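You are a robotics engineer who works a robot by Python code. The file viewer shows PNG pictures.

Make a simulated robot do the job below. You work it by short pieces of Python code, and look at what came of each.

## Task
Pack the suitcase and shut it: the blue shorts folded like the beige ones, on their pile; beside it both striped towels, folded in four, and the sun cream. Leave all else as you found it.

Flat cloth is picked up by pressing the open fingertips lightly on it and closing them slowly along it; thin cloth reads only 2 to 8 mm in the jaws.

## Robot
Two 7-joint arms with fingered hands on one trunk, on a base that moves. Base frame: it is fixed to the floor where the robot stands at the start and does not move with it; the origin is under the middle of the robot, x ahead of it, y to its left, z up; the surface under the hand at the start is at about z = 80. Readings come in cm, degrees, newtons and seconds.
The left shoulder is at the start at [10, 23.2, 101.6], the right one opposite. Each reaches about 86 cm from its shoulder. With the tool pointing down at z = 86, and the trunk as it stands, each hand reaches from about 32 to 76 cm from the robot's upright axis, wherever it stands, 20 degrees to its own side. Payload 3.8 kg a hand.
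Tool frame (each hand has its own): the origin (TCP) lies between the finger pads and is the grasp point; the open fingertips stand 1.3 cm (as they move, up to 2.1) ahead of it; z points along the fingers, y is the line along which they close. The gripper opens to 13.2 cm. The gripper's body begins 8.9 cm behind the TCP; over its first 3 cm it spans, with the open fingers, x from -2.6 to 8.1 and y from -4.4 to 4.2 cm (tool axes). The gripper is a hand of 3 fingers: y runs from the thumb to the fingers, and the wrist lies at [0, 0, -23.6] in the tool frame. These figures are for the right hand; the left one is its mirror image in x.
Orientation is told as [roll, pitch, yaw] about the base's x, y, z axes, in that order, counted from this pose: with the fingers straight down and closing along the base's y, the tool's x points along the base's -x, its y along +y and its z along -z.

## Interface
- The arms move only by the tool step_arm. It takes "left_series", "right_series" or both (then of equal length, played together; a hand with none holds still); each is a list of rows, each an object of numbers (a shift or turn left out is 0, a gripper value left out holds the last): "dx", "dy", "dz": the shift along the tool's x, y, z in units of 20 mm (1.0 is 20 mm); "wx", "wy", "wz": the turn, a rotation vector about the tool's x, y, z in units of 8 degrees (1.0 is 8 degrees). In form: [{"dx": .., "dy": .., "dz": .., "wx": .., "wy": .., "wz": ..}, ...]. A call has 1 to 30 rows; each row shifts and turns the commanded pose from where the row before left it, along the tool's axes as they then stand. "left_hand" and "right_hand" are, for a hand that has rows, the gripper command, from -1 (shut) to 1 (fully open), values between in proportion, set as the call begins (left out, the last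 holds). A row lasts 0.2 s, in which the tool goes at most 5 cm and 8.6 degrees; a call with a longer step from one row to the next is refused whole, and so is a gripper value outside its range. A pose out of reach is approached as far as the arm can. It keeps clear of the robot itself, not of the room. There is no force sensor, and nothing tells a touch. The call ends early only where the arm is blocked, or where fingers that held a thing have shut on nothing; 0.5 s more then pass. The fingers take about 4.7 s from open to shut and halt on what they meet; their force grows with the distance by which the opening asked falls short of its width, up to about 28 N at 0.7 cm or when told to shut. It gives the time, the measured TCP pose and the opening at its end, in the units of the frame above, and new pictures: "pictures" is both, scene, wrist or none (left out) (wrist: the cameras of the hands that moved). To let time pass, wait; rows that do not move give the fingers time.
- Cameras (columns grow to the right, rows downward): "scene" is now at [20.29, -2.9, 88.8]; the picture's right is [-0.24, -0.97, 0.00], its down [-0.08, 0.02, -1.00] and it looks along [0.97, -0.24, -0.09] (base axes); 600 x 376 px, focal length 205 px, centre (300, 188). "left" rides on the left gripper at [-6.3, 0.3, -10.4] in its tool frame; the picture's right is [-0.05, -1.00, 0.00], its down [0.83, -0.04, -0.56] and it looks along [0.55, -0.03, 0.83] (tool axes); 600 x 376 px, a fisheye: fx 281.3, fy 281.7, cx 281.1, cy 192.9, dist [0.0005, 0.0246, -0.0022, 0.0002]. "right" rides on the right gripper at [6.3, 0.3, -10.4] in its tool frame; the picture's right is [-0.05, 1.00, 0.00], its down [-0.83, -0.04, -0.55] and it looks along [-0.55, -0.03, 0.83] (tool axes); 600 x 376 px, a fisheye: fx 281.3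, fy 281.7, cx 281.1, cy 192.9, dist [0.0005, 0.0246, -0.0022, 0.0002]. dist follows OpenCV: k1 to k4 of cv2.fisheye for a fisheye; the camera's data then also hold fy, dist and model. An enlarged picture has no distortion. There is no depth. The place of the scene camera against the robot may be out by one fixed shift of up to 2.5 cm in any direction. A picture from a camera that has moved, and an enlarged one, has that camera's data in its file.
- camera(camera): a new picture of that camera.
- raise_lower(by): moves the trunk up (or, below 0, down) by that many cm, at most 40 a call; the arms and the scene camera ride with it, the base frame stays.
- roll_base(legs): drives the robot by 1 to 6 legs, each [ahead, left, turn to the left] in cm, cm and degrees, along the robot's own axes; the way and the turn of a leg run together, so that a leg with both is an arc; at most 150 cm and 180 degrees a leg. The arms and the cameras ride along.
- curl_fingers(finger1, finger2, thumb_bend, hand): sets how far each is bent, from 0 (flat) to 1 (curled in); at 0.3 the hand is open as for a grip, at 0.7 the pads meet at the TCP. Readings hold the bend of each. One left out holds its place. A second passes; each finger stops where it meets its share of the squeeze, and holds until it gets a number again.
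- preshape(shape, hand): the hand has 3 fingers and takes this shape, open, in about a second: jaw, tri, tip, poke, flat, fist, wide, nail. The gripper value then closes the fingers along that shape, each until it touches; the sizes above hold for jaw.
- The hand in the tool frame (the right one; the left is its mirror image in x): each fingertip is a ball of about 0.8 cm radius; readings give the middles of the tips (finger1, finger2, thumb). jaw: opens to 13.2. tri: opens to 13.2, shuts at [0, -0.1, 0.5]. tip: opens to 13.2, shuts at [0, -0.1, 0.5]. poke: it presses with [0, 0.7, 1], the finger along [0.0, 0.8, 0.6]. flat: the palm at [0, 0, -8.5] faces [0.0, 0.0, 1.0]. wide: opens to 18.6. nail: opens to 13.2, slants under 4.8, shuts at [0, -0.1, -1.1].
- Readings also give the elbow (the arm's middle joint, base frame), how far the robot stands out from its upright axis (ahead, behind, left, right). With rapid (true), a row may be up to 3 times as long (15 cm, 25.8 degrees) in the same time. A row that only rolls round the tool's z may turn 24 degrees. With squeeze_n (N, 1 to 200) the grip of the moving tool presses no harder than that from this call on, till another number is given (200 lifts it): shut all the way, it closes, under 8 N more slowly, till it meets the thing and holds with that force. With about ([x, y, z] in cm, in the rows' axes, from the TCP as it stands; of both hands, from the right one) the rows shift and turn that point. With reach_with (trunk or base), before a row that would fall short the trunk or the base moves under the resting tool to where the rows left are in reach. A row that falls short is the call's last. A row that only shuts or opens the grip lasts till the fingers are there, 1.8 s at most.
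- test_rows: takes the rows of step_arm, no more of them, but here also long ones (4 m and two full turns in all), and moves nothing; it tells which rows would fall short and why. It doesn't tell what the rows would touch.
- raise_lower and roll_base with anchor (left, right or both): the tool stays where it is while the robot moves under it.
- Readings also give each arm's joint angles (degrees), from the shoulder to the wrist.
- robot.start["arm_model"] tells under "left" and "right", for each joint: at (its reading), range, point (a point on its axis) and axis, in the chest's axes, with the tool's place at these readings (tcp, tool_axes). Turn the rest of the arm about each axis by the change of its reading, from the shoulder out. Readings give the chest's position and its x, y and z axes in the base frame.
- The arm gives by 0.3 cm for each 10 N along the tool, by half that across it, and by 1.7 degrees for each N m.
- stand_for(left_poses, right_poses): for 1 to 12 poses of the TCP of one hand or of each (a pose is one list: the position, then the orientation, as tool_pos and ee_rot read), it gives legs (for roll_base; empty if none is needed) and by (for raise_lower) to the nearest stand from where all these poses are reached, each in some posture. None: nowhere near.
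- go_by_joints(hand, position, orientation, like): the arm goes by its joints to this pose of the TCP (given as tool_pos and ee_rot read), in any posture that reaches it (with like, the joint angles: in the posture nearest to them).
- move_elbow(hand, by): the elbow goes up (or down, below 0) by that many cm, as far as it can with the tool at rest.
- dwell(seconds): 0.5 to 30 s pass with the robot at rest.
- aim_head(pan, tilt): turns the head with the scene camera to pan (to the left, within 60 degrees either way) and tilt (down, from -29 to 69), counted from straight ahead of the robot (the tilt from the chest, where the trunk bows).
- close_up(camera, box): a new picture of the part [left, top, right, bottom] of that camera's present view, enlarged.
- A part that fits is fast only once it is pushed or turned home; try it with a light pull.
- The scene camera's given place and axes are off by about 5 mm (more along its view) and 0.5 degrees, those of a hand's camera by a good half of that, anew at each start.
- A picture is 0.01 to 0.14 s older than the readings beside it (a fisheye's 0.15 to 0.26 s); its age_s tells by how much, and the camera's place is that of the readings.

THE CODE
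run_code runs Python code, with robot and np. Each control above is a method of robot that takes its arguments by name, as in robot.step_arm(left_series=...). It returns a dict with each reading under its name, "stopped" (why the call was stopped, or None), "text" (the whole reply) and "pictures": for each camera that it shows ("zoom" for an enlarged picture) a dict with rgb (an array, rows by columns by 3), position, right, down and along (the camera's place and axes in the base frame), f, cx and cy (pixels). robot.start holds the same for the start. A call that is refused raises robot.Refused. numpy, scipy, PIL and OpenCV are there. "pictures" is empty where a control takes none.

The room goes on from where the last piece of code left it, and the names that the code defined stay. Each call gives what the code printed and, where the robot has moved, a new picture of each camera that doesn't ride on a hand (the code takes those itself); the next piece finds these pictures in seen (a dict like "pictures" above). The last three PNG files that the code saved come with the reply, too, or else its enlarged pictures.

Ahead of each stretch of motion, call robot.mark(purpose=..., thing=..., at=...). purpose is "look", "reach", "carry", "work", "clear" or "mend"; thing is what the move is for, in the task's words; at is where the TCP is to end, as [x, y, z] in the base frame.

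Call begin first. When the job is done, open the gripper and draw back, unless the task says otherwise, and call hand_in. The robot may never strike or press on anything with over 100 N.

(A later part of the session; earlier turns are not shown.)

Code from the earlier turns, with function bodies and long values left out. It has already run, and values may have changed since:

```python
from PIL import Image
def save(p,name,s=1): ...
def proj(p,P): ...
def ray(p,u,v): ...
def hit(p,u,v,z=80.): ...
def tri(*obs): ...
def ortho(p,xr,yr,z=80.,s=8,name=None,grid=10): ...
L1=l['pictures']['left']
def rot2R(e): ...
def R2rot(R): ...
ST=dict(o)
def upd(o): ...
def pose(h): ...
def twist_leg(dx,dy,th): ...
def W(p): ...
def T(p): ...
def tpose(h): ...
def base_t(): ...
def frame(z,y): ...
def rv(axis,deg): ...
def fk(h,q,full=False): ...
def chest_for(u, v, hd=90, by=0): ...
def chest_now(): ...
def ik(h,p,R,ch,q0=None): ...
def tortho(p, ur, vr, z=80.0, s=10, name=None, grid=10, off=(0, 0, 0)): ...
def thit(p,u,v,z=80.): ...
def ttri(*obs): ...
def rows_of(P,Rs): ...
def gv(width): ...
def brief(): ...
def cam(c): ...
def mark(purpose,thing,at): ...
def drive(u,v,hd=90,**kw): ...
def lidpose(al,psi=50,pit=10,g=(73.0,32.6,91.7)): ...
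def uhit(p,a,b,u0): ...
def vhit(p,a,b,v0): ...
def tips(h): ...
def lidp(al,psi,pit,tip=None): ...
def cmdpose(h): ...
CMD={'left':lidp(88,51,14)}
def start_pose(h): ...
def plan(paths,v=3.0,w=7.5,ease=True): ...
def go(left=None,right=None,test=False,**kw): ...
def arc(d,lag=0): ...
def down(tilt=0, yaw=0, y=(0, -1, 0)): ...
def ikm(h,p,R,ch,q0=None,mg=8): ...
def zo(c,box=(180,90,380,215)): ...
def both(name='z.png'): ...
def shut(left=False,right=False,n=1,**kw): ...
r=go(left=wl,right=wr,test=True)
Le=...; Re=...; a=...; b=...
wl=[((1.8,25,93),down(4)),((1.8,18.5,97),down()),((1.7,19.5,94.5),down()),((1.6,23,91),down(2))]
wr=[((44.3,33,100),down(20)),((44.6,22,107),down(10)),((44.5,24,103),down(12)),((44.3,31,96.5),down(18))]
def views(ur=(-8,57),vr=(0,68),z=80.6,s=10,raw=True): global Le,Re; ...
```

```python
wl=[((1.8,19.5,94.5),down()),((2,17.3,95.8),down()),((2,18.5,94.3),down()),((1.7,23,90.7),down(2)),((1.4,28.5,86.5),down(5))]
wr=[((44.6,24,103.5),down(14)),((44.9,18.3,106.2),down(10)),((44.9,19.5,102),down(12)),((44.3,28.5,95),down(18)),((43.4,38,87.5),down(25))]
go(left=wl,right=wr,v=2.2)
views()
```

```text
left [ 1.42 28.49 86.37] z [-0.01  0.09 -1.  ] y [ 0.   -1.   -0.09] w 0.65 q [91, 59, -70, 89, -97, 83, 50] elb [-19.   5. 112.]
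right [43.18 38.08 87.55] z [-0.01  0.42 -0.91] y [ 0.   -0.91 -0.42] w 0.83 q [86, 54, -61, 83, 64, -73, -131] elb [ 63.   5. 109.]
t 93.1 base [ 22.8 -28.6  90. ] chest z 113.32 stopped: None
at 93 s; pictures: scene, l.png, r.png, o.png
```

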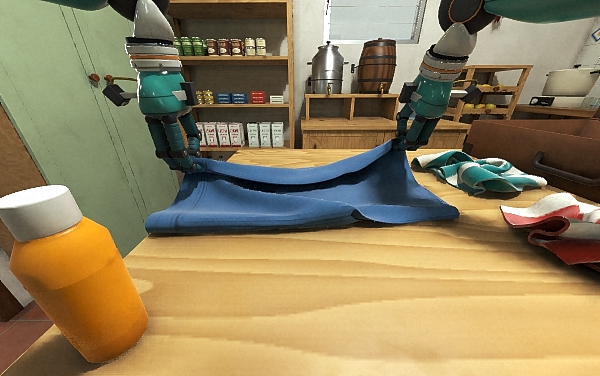

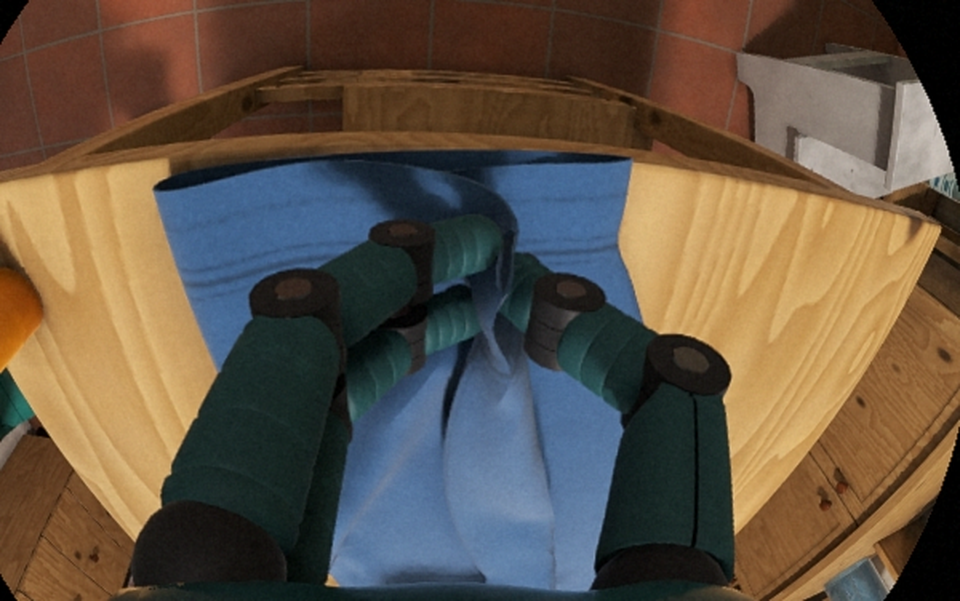

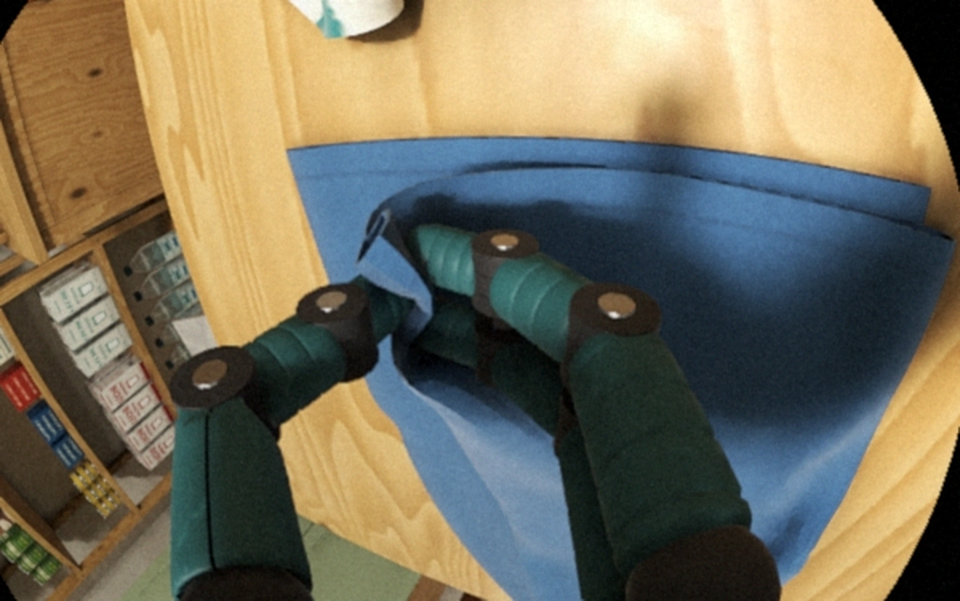

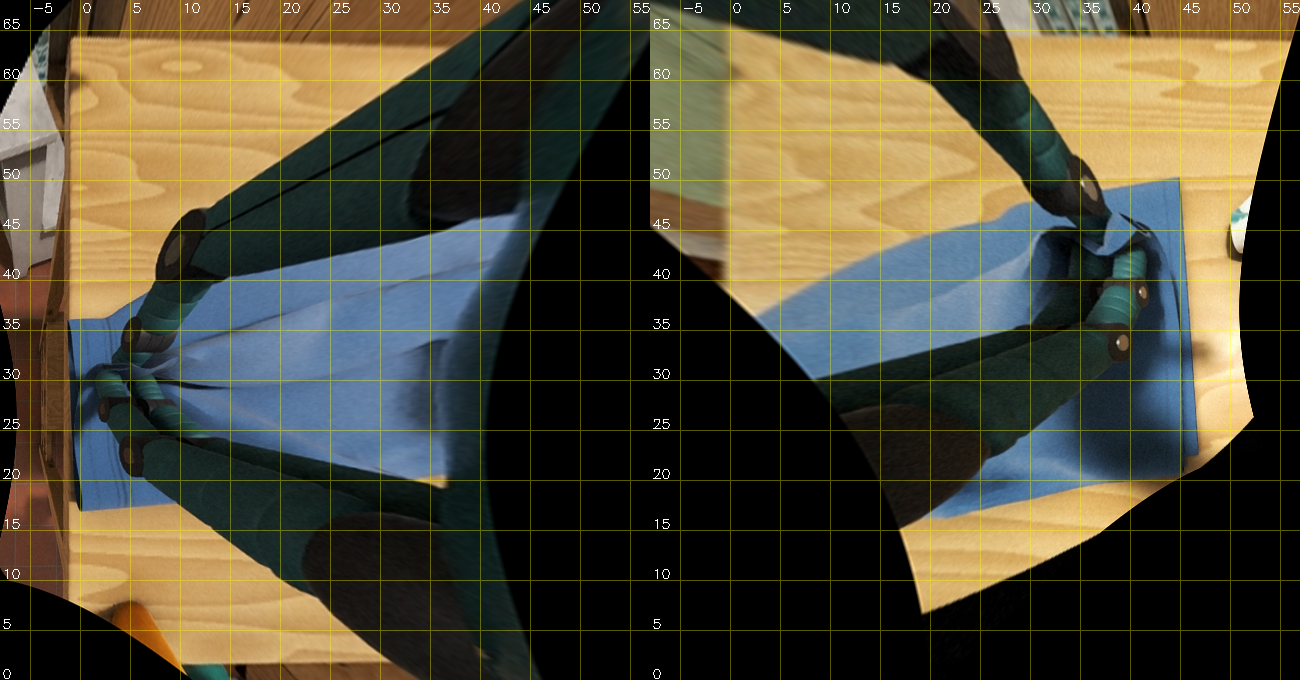

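```python
save(zo('scene',(140,110,470,260)),'s.png',2)
print('body pts:',ttri((L1,640/2,710/2),(L1,640/2,711/2))[0] if False else '')
for t in(0,-15,-25,-35):
    for vr in(-28.6,-22):
        q,e=ikm('left',(1.2,33,83.5),down(t),chest_for(22.8,vr,90,5)); print(t,vr,q.round(),round(e,2))
```

```text
body pts: 
0 -28.6 [ 88.  43. -68.  57. -96.  85.  32.] 0.0
0 -22 [ 85.  54. -70.  82. -94.  84.  45.] 0.0
-15 -28.6 [ 97.  28. -86.  22. -75.  94.  13.] 1.12
-15 -22 [ 87.  44. -69.  59. -88.  97.  33.] 0.0
-25 -28.6 [ 97.  28. -90.  22. -70.  99.  13.] 4.33
-25 -22 [ 90.  33. -67.  35. -89. 107.  21.] 0.0
-35 -28.6 [ 97.  28. -90.  22. -68. 104.  13.] 7.5
-35 -22 [  97.   27. -100.   22.  -59.  107.   13.] 2.25
at 93 s; pictures: s.png
```

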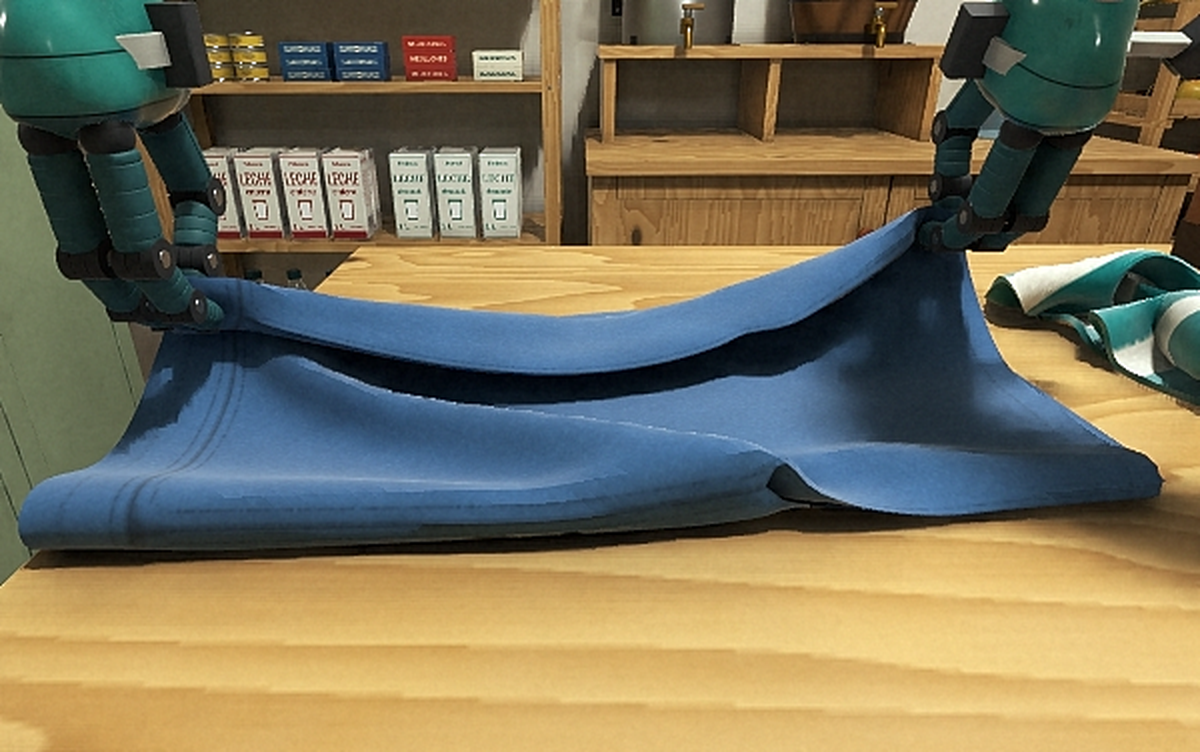

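```python
mark('work','blue shorts',(1.2,33,83.6))
wl=[((1.1,32.6,83.6),down(-3))]; wr=[((42.8,46,84.2),down(28))]
go(left=wl,right=wr,v=1.8)
mark('clear','blue shorts',(1,35,92))
wl=[((1.1,33.4,83.9),down(-2)),((1.1,35,84.8),down(0)),((1.1,36,88),down(5)),((1.5,34,94),down(8))]
wr=[((42.8,47,84.8),down(29)),((42.8,48.5,86.2),down(31)),((42.8,49,89),down(33)),((42.5,45,95),down(30))]
r=go(left=wl,right=wr,test=True)
go(left=wl,right=wr,lg=gv(6),rg=gv(6),v=[0.35,0.6,1.5,2.5])
views()
```

```text
left [ 1.13 32.63 83.5 ] z [ 0.   -0.05 -1.  ] y [ 0.   -1.    0.05] w 0.65 q [93, 47, -71, 63, -92, 86, 35] elb [-13.   8. 110.]
right [42.59 45.99 84.31] z [-0.    0.47 -0.88] y [ 0.01 -0.88 -0.47] w 0.83 q [89, 41, -62, 56, 62, -63, -144] elb [ 56.   8. 108.]
t 95.1 base [ 22.8 -28.6  90. ] chest z 113.32 stopped: None
6 rows; every row is in reach
left fingertips at the last pose, as now bent (base frame): [[39.9, -12.2, 93.8], [42.3, -12.5, 93.7], [41.2, -11.0, 94.0]]
right fingertips at the last pose, as now bent (base frame): [[83.9, -4.7, 95.2], [81.5, -4.6, 95.3], [82.8, -3.5, 95.8]]
left [ 1.44 33.99 93.89] z [-0.    0.14 -0.99] y [ 0.   -0.99 -0.14] w 5.99 q [100, 55, -68, 76, -94, 88, 43] elb [-16.   7. 115.]
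right [42.35 44.96 95.  ] z [-0.    0.5  -0.86] y [-0.   -0.86 -0.5 ] w 6.03 q [96, 48, -61, 67, 65, -72, -140] elb [ 59.   8. 113.]
t 98.5 base [ 22.8 -28.6  90. ] chest z 113.27 stopped: None
at 98 s; pictures: scene, l.png, r.png, o.png
```

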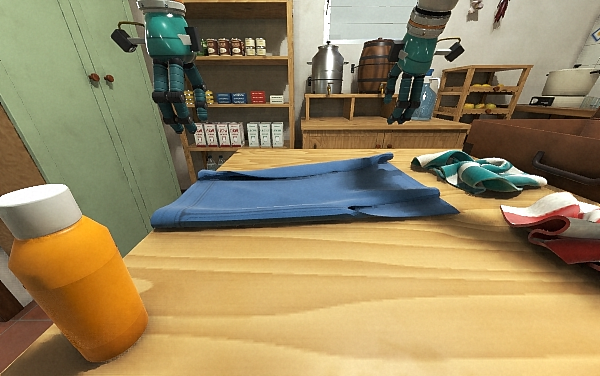

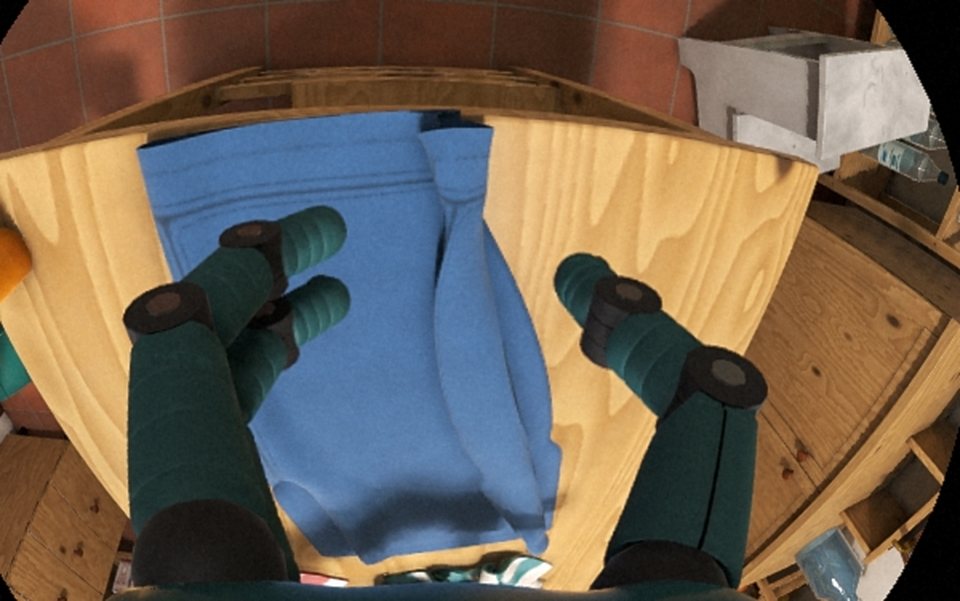

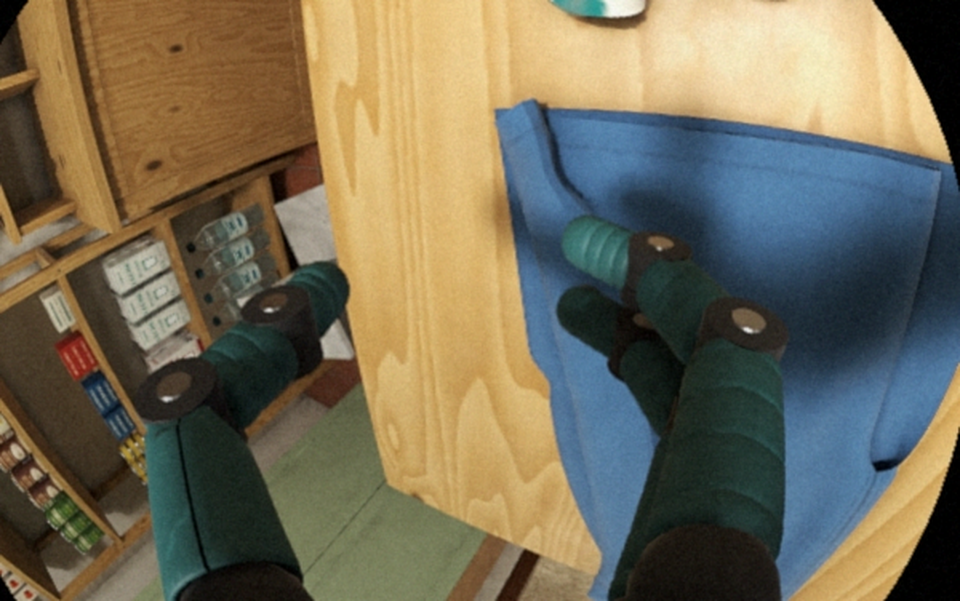

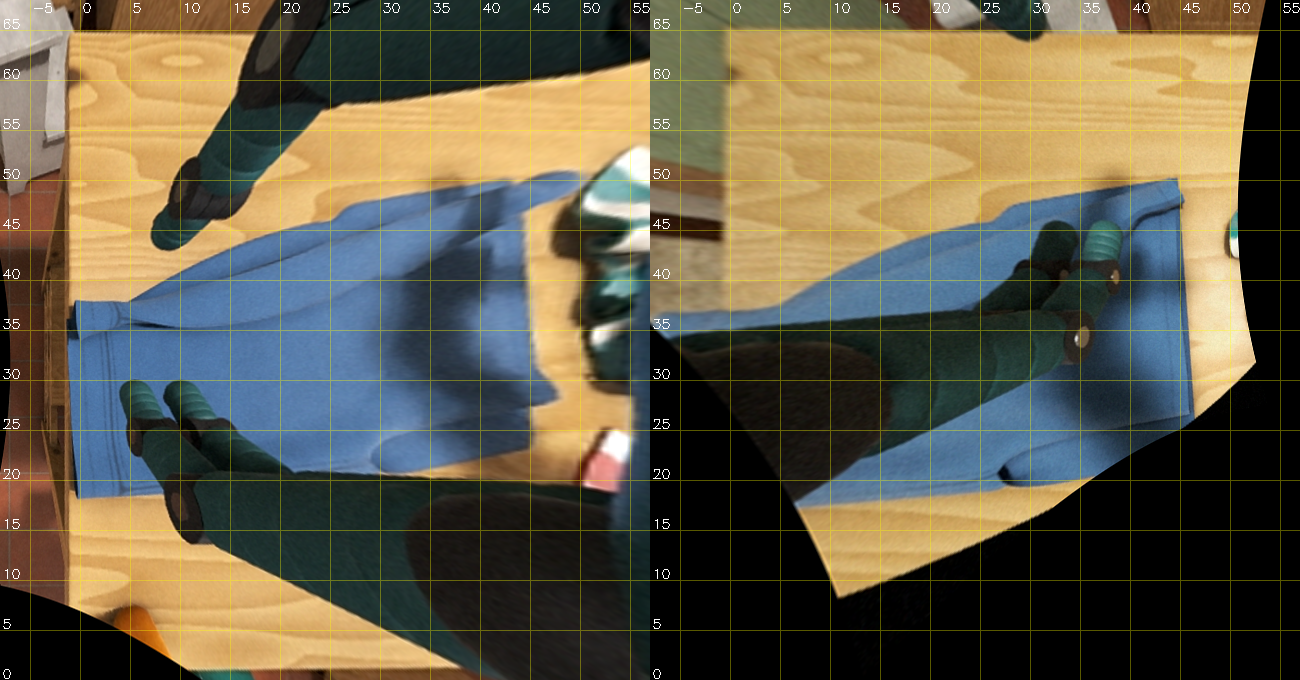

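```python
save(zo('scene',(140,130,470,250)),'s.png',2)
save(zo('left',(220,50,400,360)),'l.png',1.6)
save(zo('right',(280,40,440,200)),'r.png',1.4)
```

```text
at 98 s; pictures: s.png, l.png, r.png
```

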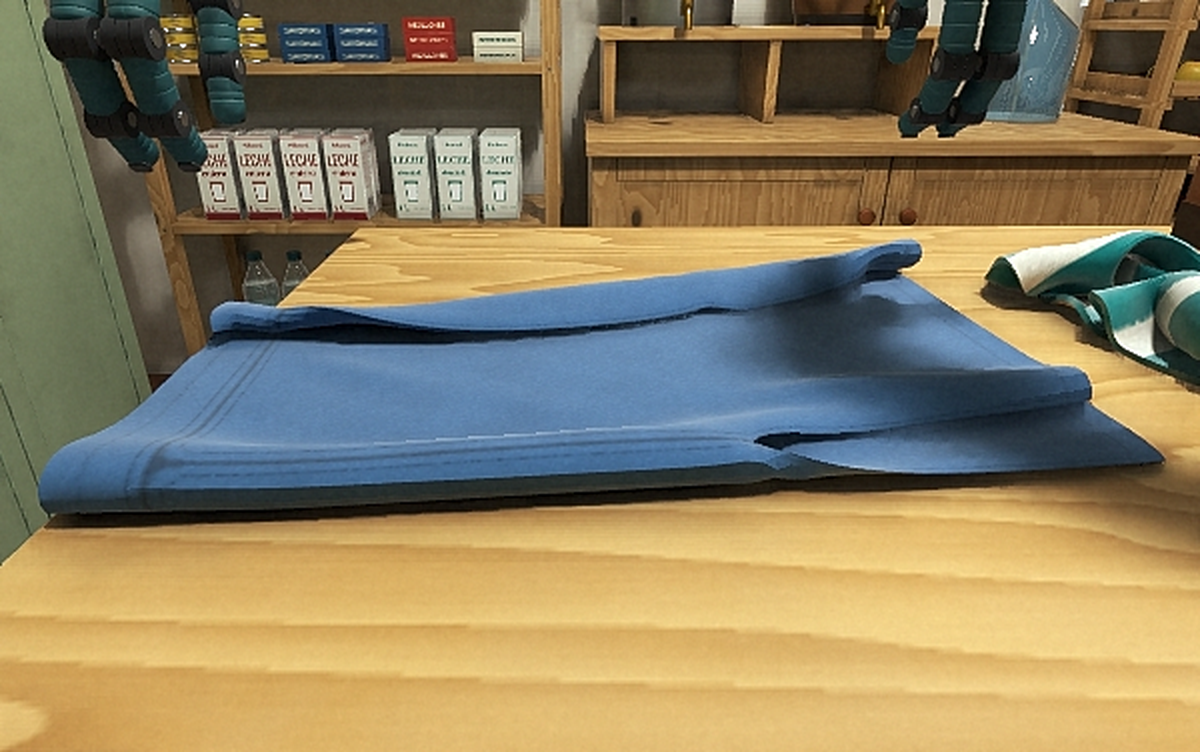

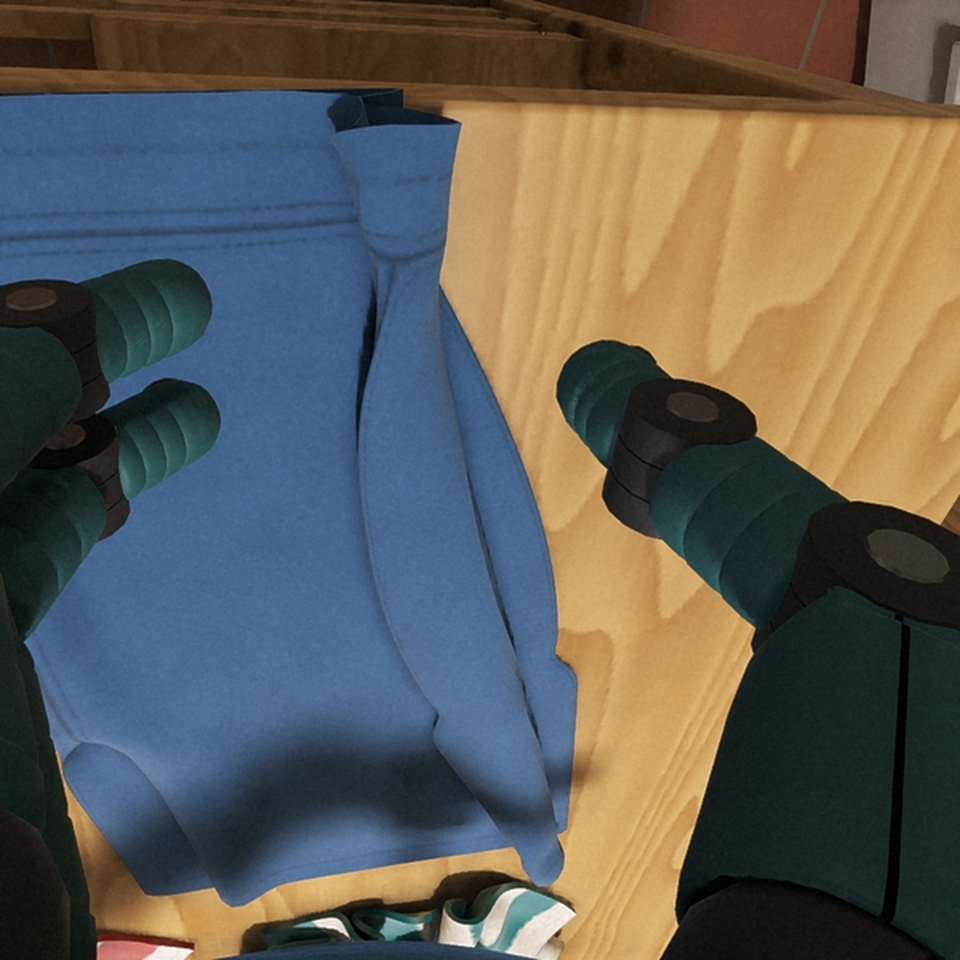

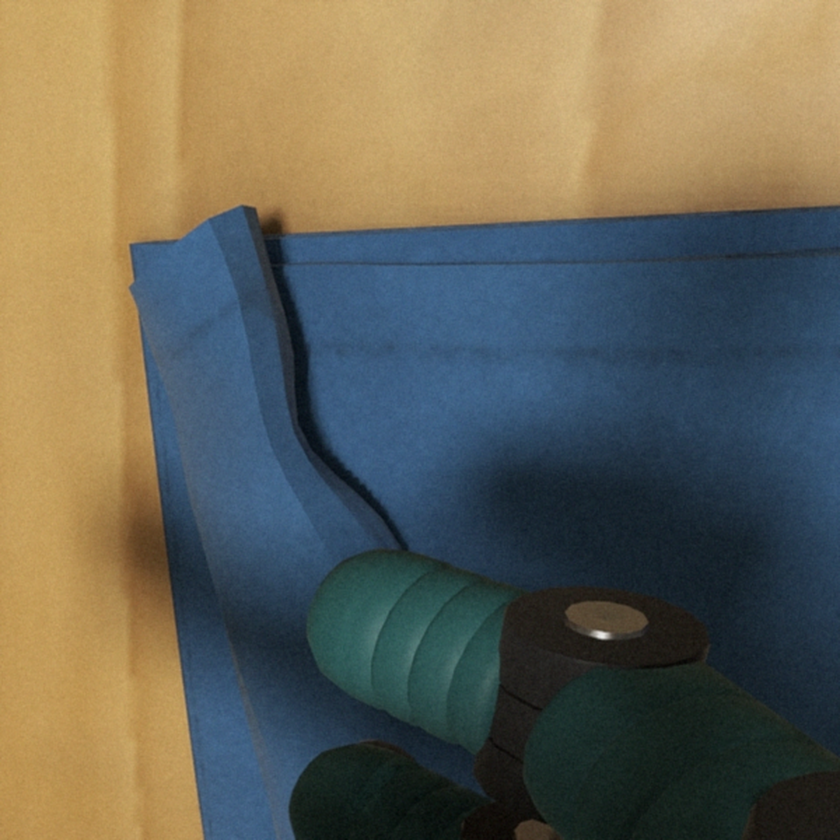

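```python
mark('mend','blue shorts',(14,44,83.5))
drive(22.8,-20.8,90); CMD.clear(); brief()
def neu(tilt=0,yaw=0): return down(tilt,yaw,(-1,0,0))
wl=[((10,33,88),neu(0,25)),((14,30.5,83.0),neu(0,12))]; wr=[((36,40,89),neu(10,25)),((33,36.5,83.0),neu(0,12))]
r=go(left=wl+[((12,43,83.0),neu(0,12))],right=wr+[((31,49,83.3),neu(12,12))],test=True)
```

```text
drive: [ 22.2 -21.9  90.1] stopped in leg 1: the robot was blocked (the scanner: something stands in the base's way); the commanded pose is now the measured one stopped in leg 1: the robot was blocked (the scanner: something stands in the base's way); the commanded pose is now the measured one
left [ 1.39 40.26 93.91] z [-0.    0.14 -0.99] y [ 0.   -0.99 -0.14] w 5.99 q [100, 55, -68, 76, -94, 88, 43] elb [-16.  13. 115.]
right [42.26 51.33 95.06] z [-0.    0.5  -0.86] y [ 0.   -0.86 -0.5 ] w 6.03 q [96, 48, -61, 67, 65, -72, -140] elb [ 58.  14. 113.]
t 102.4 base [ 22.2 -21.9  90.1] chest z 113.28 stopped: stopped in leg 1: the robot was blocked (the scanner: something stands in the base's way); the commanded pose is now the measured one
17 rows; every row is in reach
left fingertips at the last pose, as now bent (base frame): [[48.4, -4.0, 82.5], [48.7, -6.4, 82.5], [56.1, -4.2, 82.6]]
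right fingertips at the last pose, as now bent (base frame): [[68.1, -1.8, 82.6], [67.8, 0.5, 83.1], [75.6, 0.3, 82.9]]
at 102 s; pictures: scene
```

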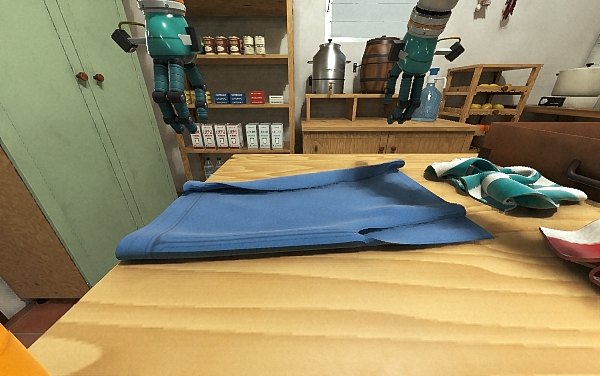

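```python
go(left=wl,right=wr,lg=-1,rg=-1,v=2.0,quiet=True)
go(left=[((12.5,38,83.0),neu(0,12)),((11.5,43,83.1),neu(0,12)),((11,44,87),neu(3,12)),((11,41,95),neu(8,8))],
   right=[((31.5,44,83.0),neu(5,12)),((30.5,49.5,83.3),neu(12,12)),((30.5,50,87),neu(15,12)),((33,45,95),neu(12,8))],v=[1.3,1.3,2,2.5])
views(); save(zo('scene',(100,130,500,280)),'s.png',2)
```

```text
left [10.94 40.97 94.96] z [-0.02  0.14 -0.99] y [-0.99 -0.14 -0.  ] w 0.0 q [106, 42, -71, 68, -95, 90, -33] elb [ -9.  16. 116.]
right [33.06 45.01 94.96] z [-0.03  0.21 -0.98] y [-0.99 -0.14 -0.  ] w 0.0 q [100, 35, -55, 58, 71, -92, -56] elb [ 51.  16. 113.]
t 109.9 base [ 22.2 -21.9  90.1] chest z 113.25 stopped: None
at 110 s; pictures: scene, r.png, o.png, s.png
```

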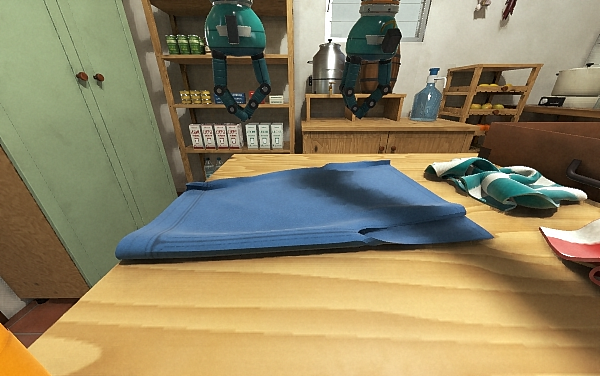

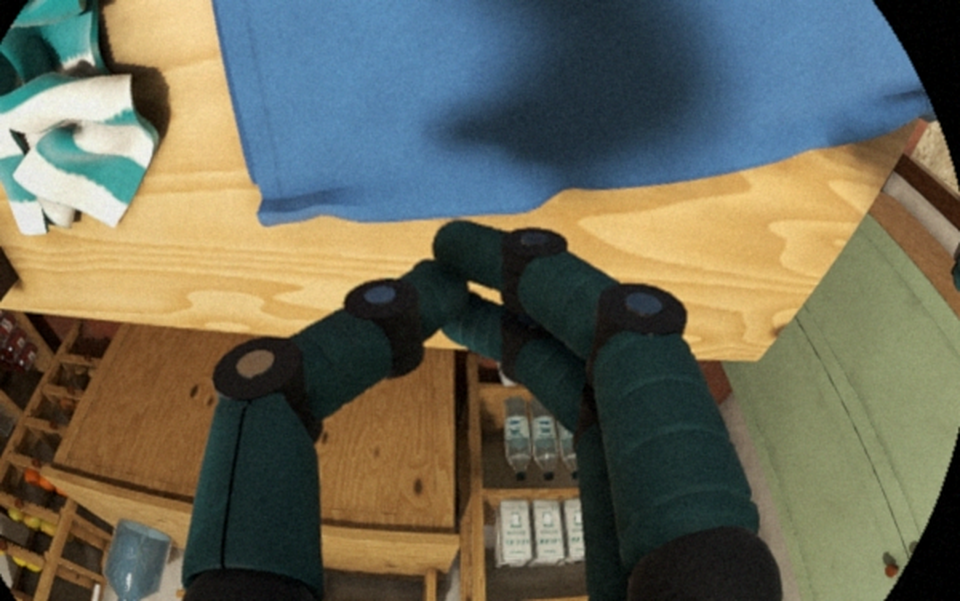

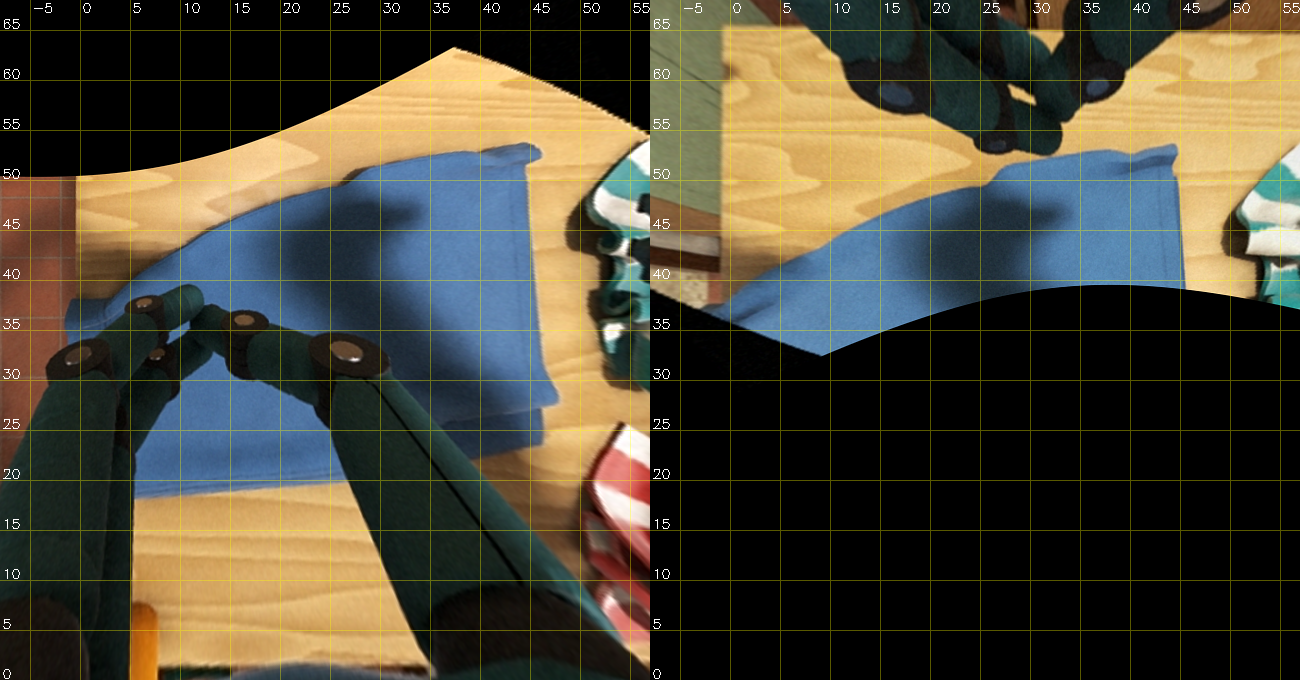

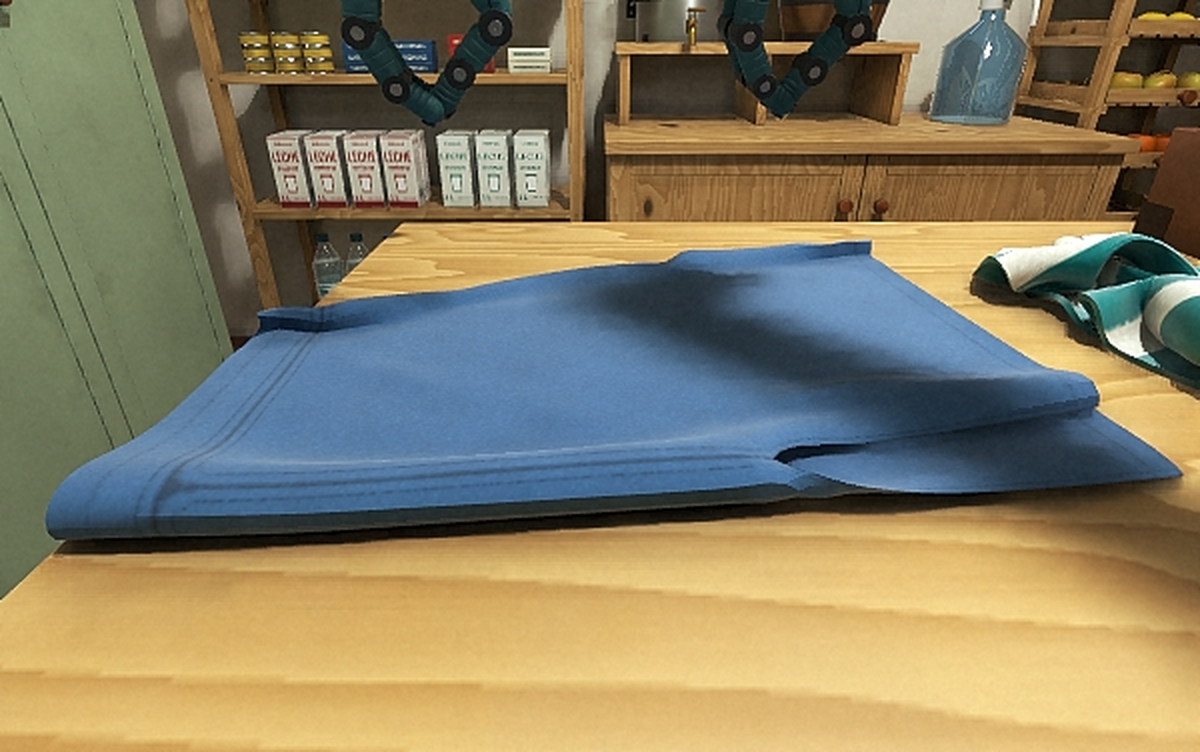

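```python
print(ST['left_fingertips'],ST['right_fingertips'])
go(left=[((11,29,86),neu(0,4)),((11,28,82.25),neu(0,4))],right=[((37,37,86),neu(0,4)),((37,36,82.25),neu(0,4))],v=[2.5,1])
go(left=[((11.1,25.8,82.25),neu(0,4))],right=[((37.2,32.4,82.25),neu(0,4))],v=0.7)
views(raw=False); save(zo('scene',(100,130,500,280)),'s.png',2)
```

```text
[[-1.23, 0.5, 0.39], [1.14, 0.33, 0.39], [-0.03, -0.37, 0.13]] [[1.23, 0.22, 0.41], [-1.13, 0.16, 0.36], [0.0, -0.54, 0.22]]
left [10.96 28.02 82.25] z [ 0.  0. -1.] y [-1.   -0.07 -0.  ] w 0.0 q [91, 49, -74, 96, -97, 83, -19] elb [-15.  14. 110.]
right [36.99 35.91 82.29] z [-0. -0. -1.] y [-1.   -0.07  0.  ] w 0.0 q [84, 41, -57, 74, 74, -92, -47] elb [ 57.  14. 106.]
t 112.6 base [ 22.2 -21.9  90.1] chest z 113.31 stopped: None
left [11.13 25.8  82.3 ] z [ 0.  0. -1.] y [-1.   -0.07 -0.  ] w 0.0 q [90, 51, -74, 102, -98, 83, -15] elb [-16.  13. 110.]
right [37.2  32.32 82.34] z [-0. -0. -1.] y [-1.   -0.07  0.  ] w 0.0 q [81, 46, -56, 86, 74, -94, -40] elb [ 60.  13. 105.]
t 114.5 base [ 22.2 -21.9  90.1] chest z 113.31 stopped: None
at 114 s; pictures: scene, o.png, s.png
```

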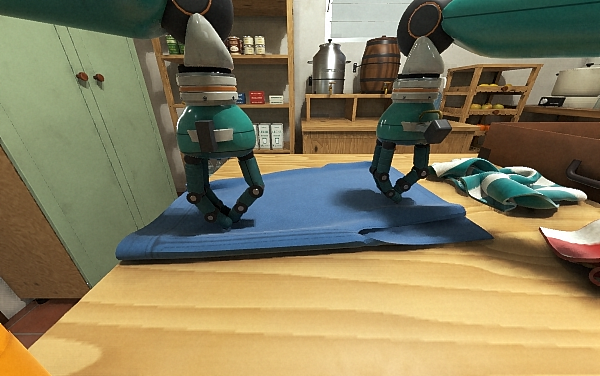

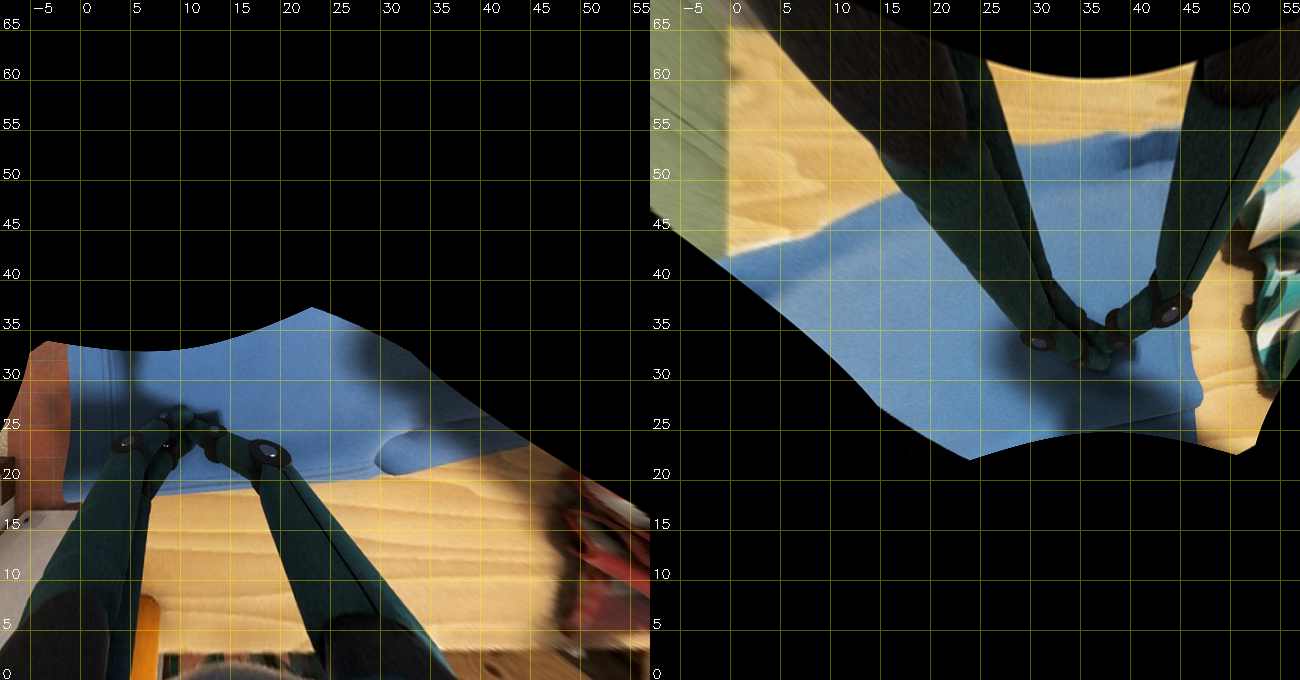

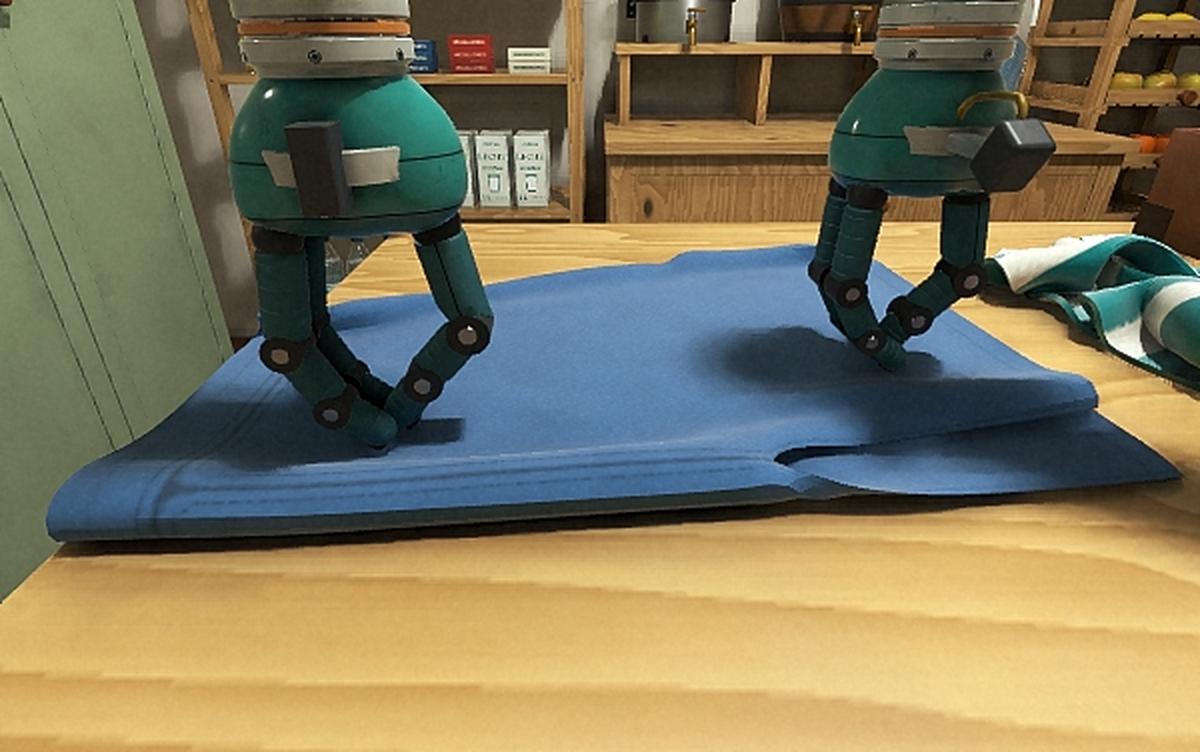

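```python
go(left=[((11.1,25.8,81.75),neu(0,4))],right=[((37.2,32.4,81.75),neu(0,4))],v=0.7)
go(left=[((11.2,23.8,81.75),neu(0,4))],right=[((37.4,29.0,81.75),neu(0,4))],v=0.7)
save(zo('scene',(100,130,500,280)),'s.png',2)
```

```text
left [11.12 25.78 81.78] z [ 0.  0. -1.] y [-1.   -0.07 -0.  ] w 0.0 q [91, 51, -75, 101, -98, 82, -15] elb [-16.  13. 110.]
right [37.2  32.32 81.87] z [-0. -0. -1.] y [-1.   -0.07  0.  ] w 0.0 q [82, 46, -57, 86, 74, -92, -40] elb [ 60.  13. 105.]
t 115.2 base [ 22.2 -21.9  90.1] chest z 113.28 stopped: None
left [11.17 23.81 81.77] z [ 0.  0. -1.] y [-1.   -0.07 -0.  ] w 0.0 q [90, 52, -75, 106, -99, 82, -12] elb [-16.  13. 110.]
right [37.35 28.99 81.82] z [-0. -0. -1.] y [-1.   -0.07  0.  ] w 0.0 q [79, 49, -57, 95, 74, -93, -35] elb [ 62.  11. 105.]
t 117.2 base [ 22.2 -21.9  90.1] chest z 113.28 stopped: None
at 117 s; pictures: scene, s.png
```

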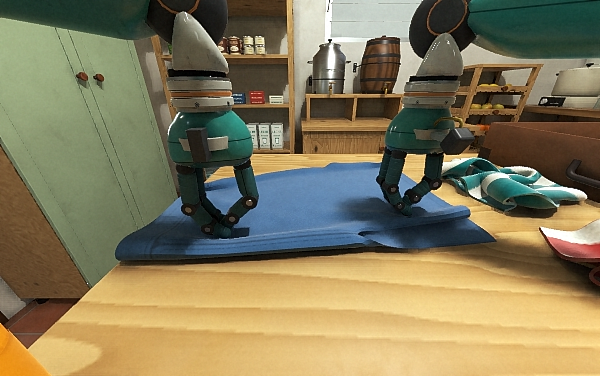

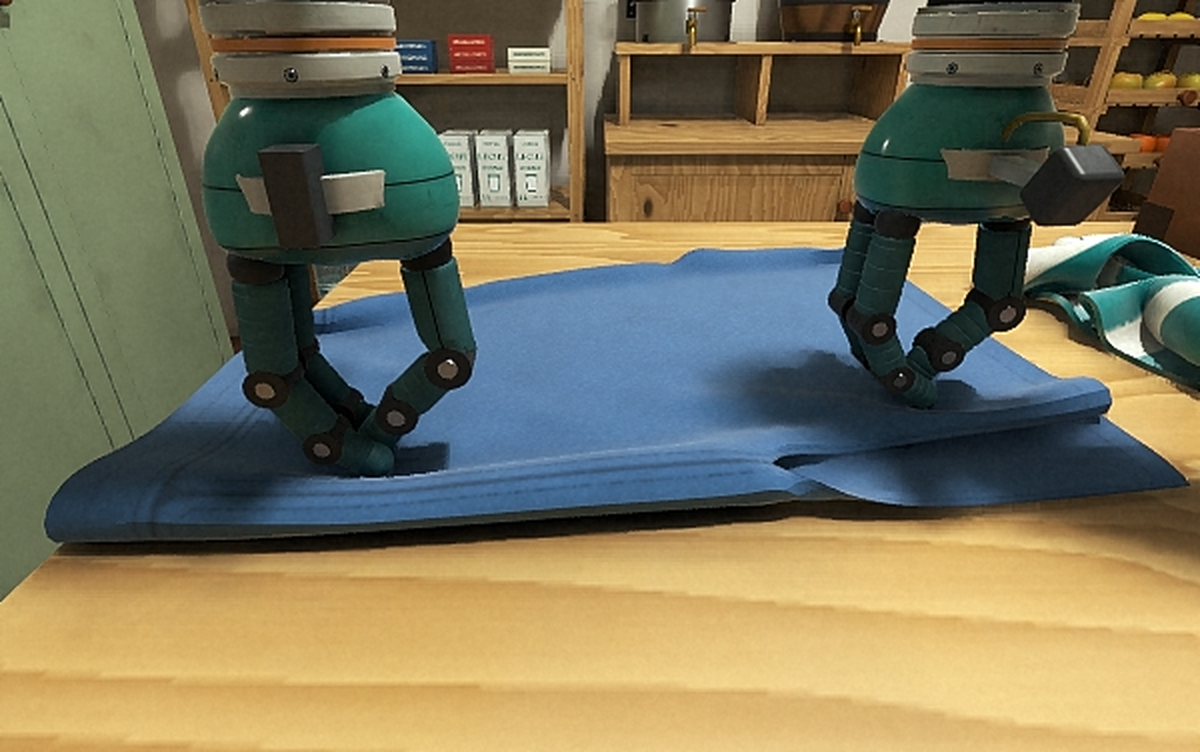

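```python
mark('mend','blue shorts',(35,24,83))
go(left=[((11,24,86),neu(0,4)),((9,26,92),neu(0,4))],right=[((37,28,86),neu(5,30)),((35.5,23.5,86),down(20,8))],lg=gv(8),rg=gv(4.5),v=2)
Re=cam('right'); save(Re,'r.png',1.8); tortho(Re,(15,50),(10,40),z=81.8,s=24,grid=5,name='o.png')
save(zo('scene',(300,170,520,280)),'s.png',2); print(T(tips('right')).round(2))
```

```text
left [ 8.95 26.03 92.04] z [ 0.  0. -1.] y [-1.   -0.07 -0.  ] w 7.96 q [98, 58, -68, 104, -88, 91, -17] elb [-18.  12. 115.]
right [35.5  23.49 86.07] z [-0.05  0.34 -0.94] y [ 0.13 -0.93 -0.34] w 4.46 q [82, 60, -65, 127, 61, -86, -103] elb [ 66.  10. 109.]
t 121.1 base [ 22.2 -21.9  90.1] chest z 113.28 stopped: None
[[37.03 21.03 84.58]
 [34.73 20.73 84.59]
 [35.04 26.47 86.78]]
at 121 s; pictures: scene, r.png, o.png, s.png
```

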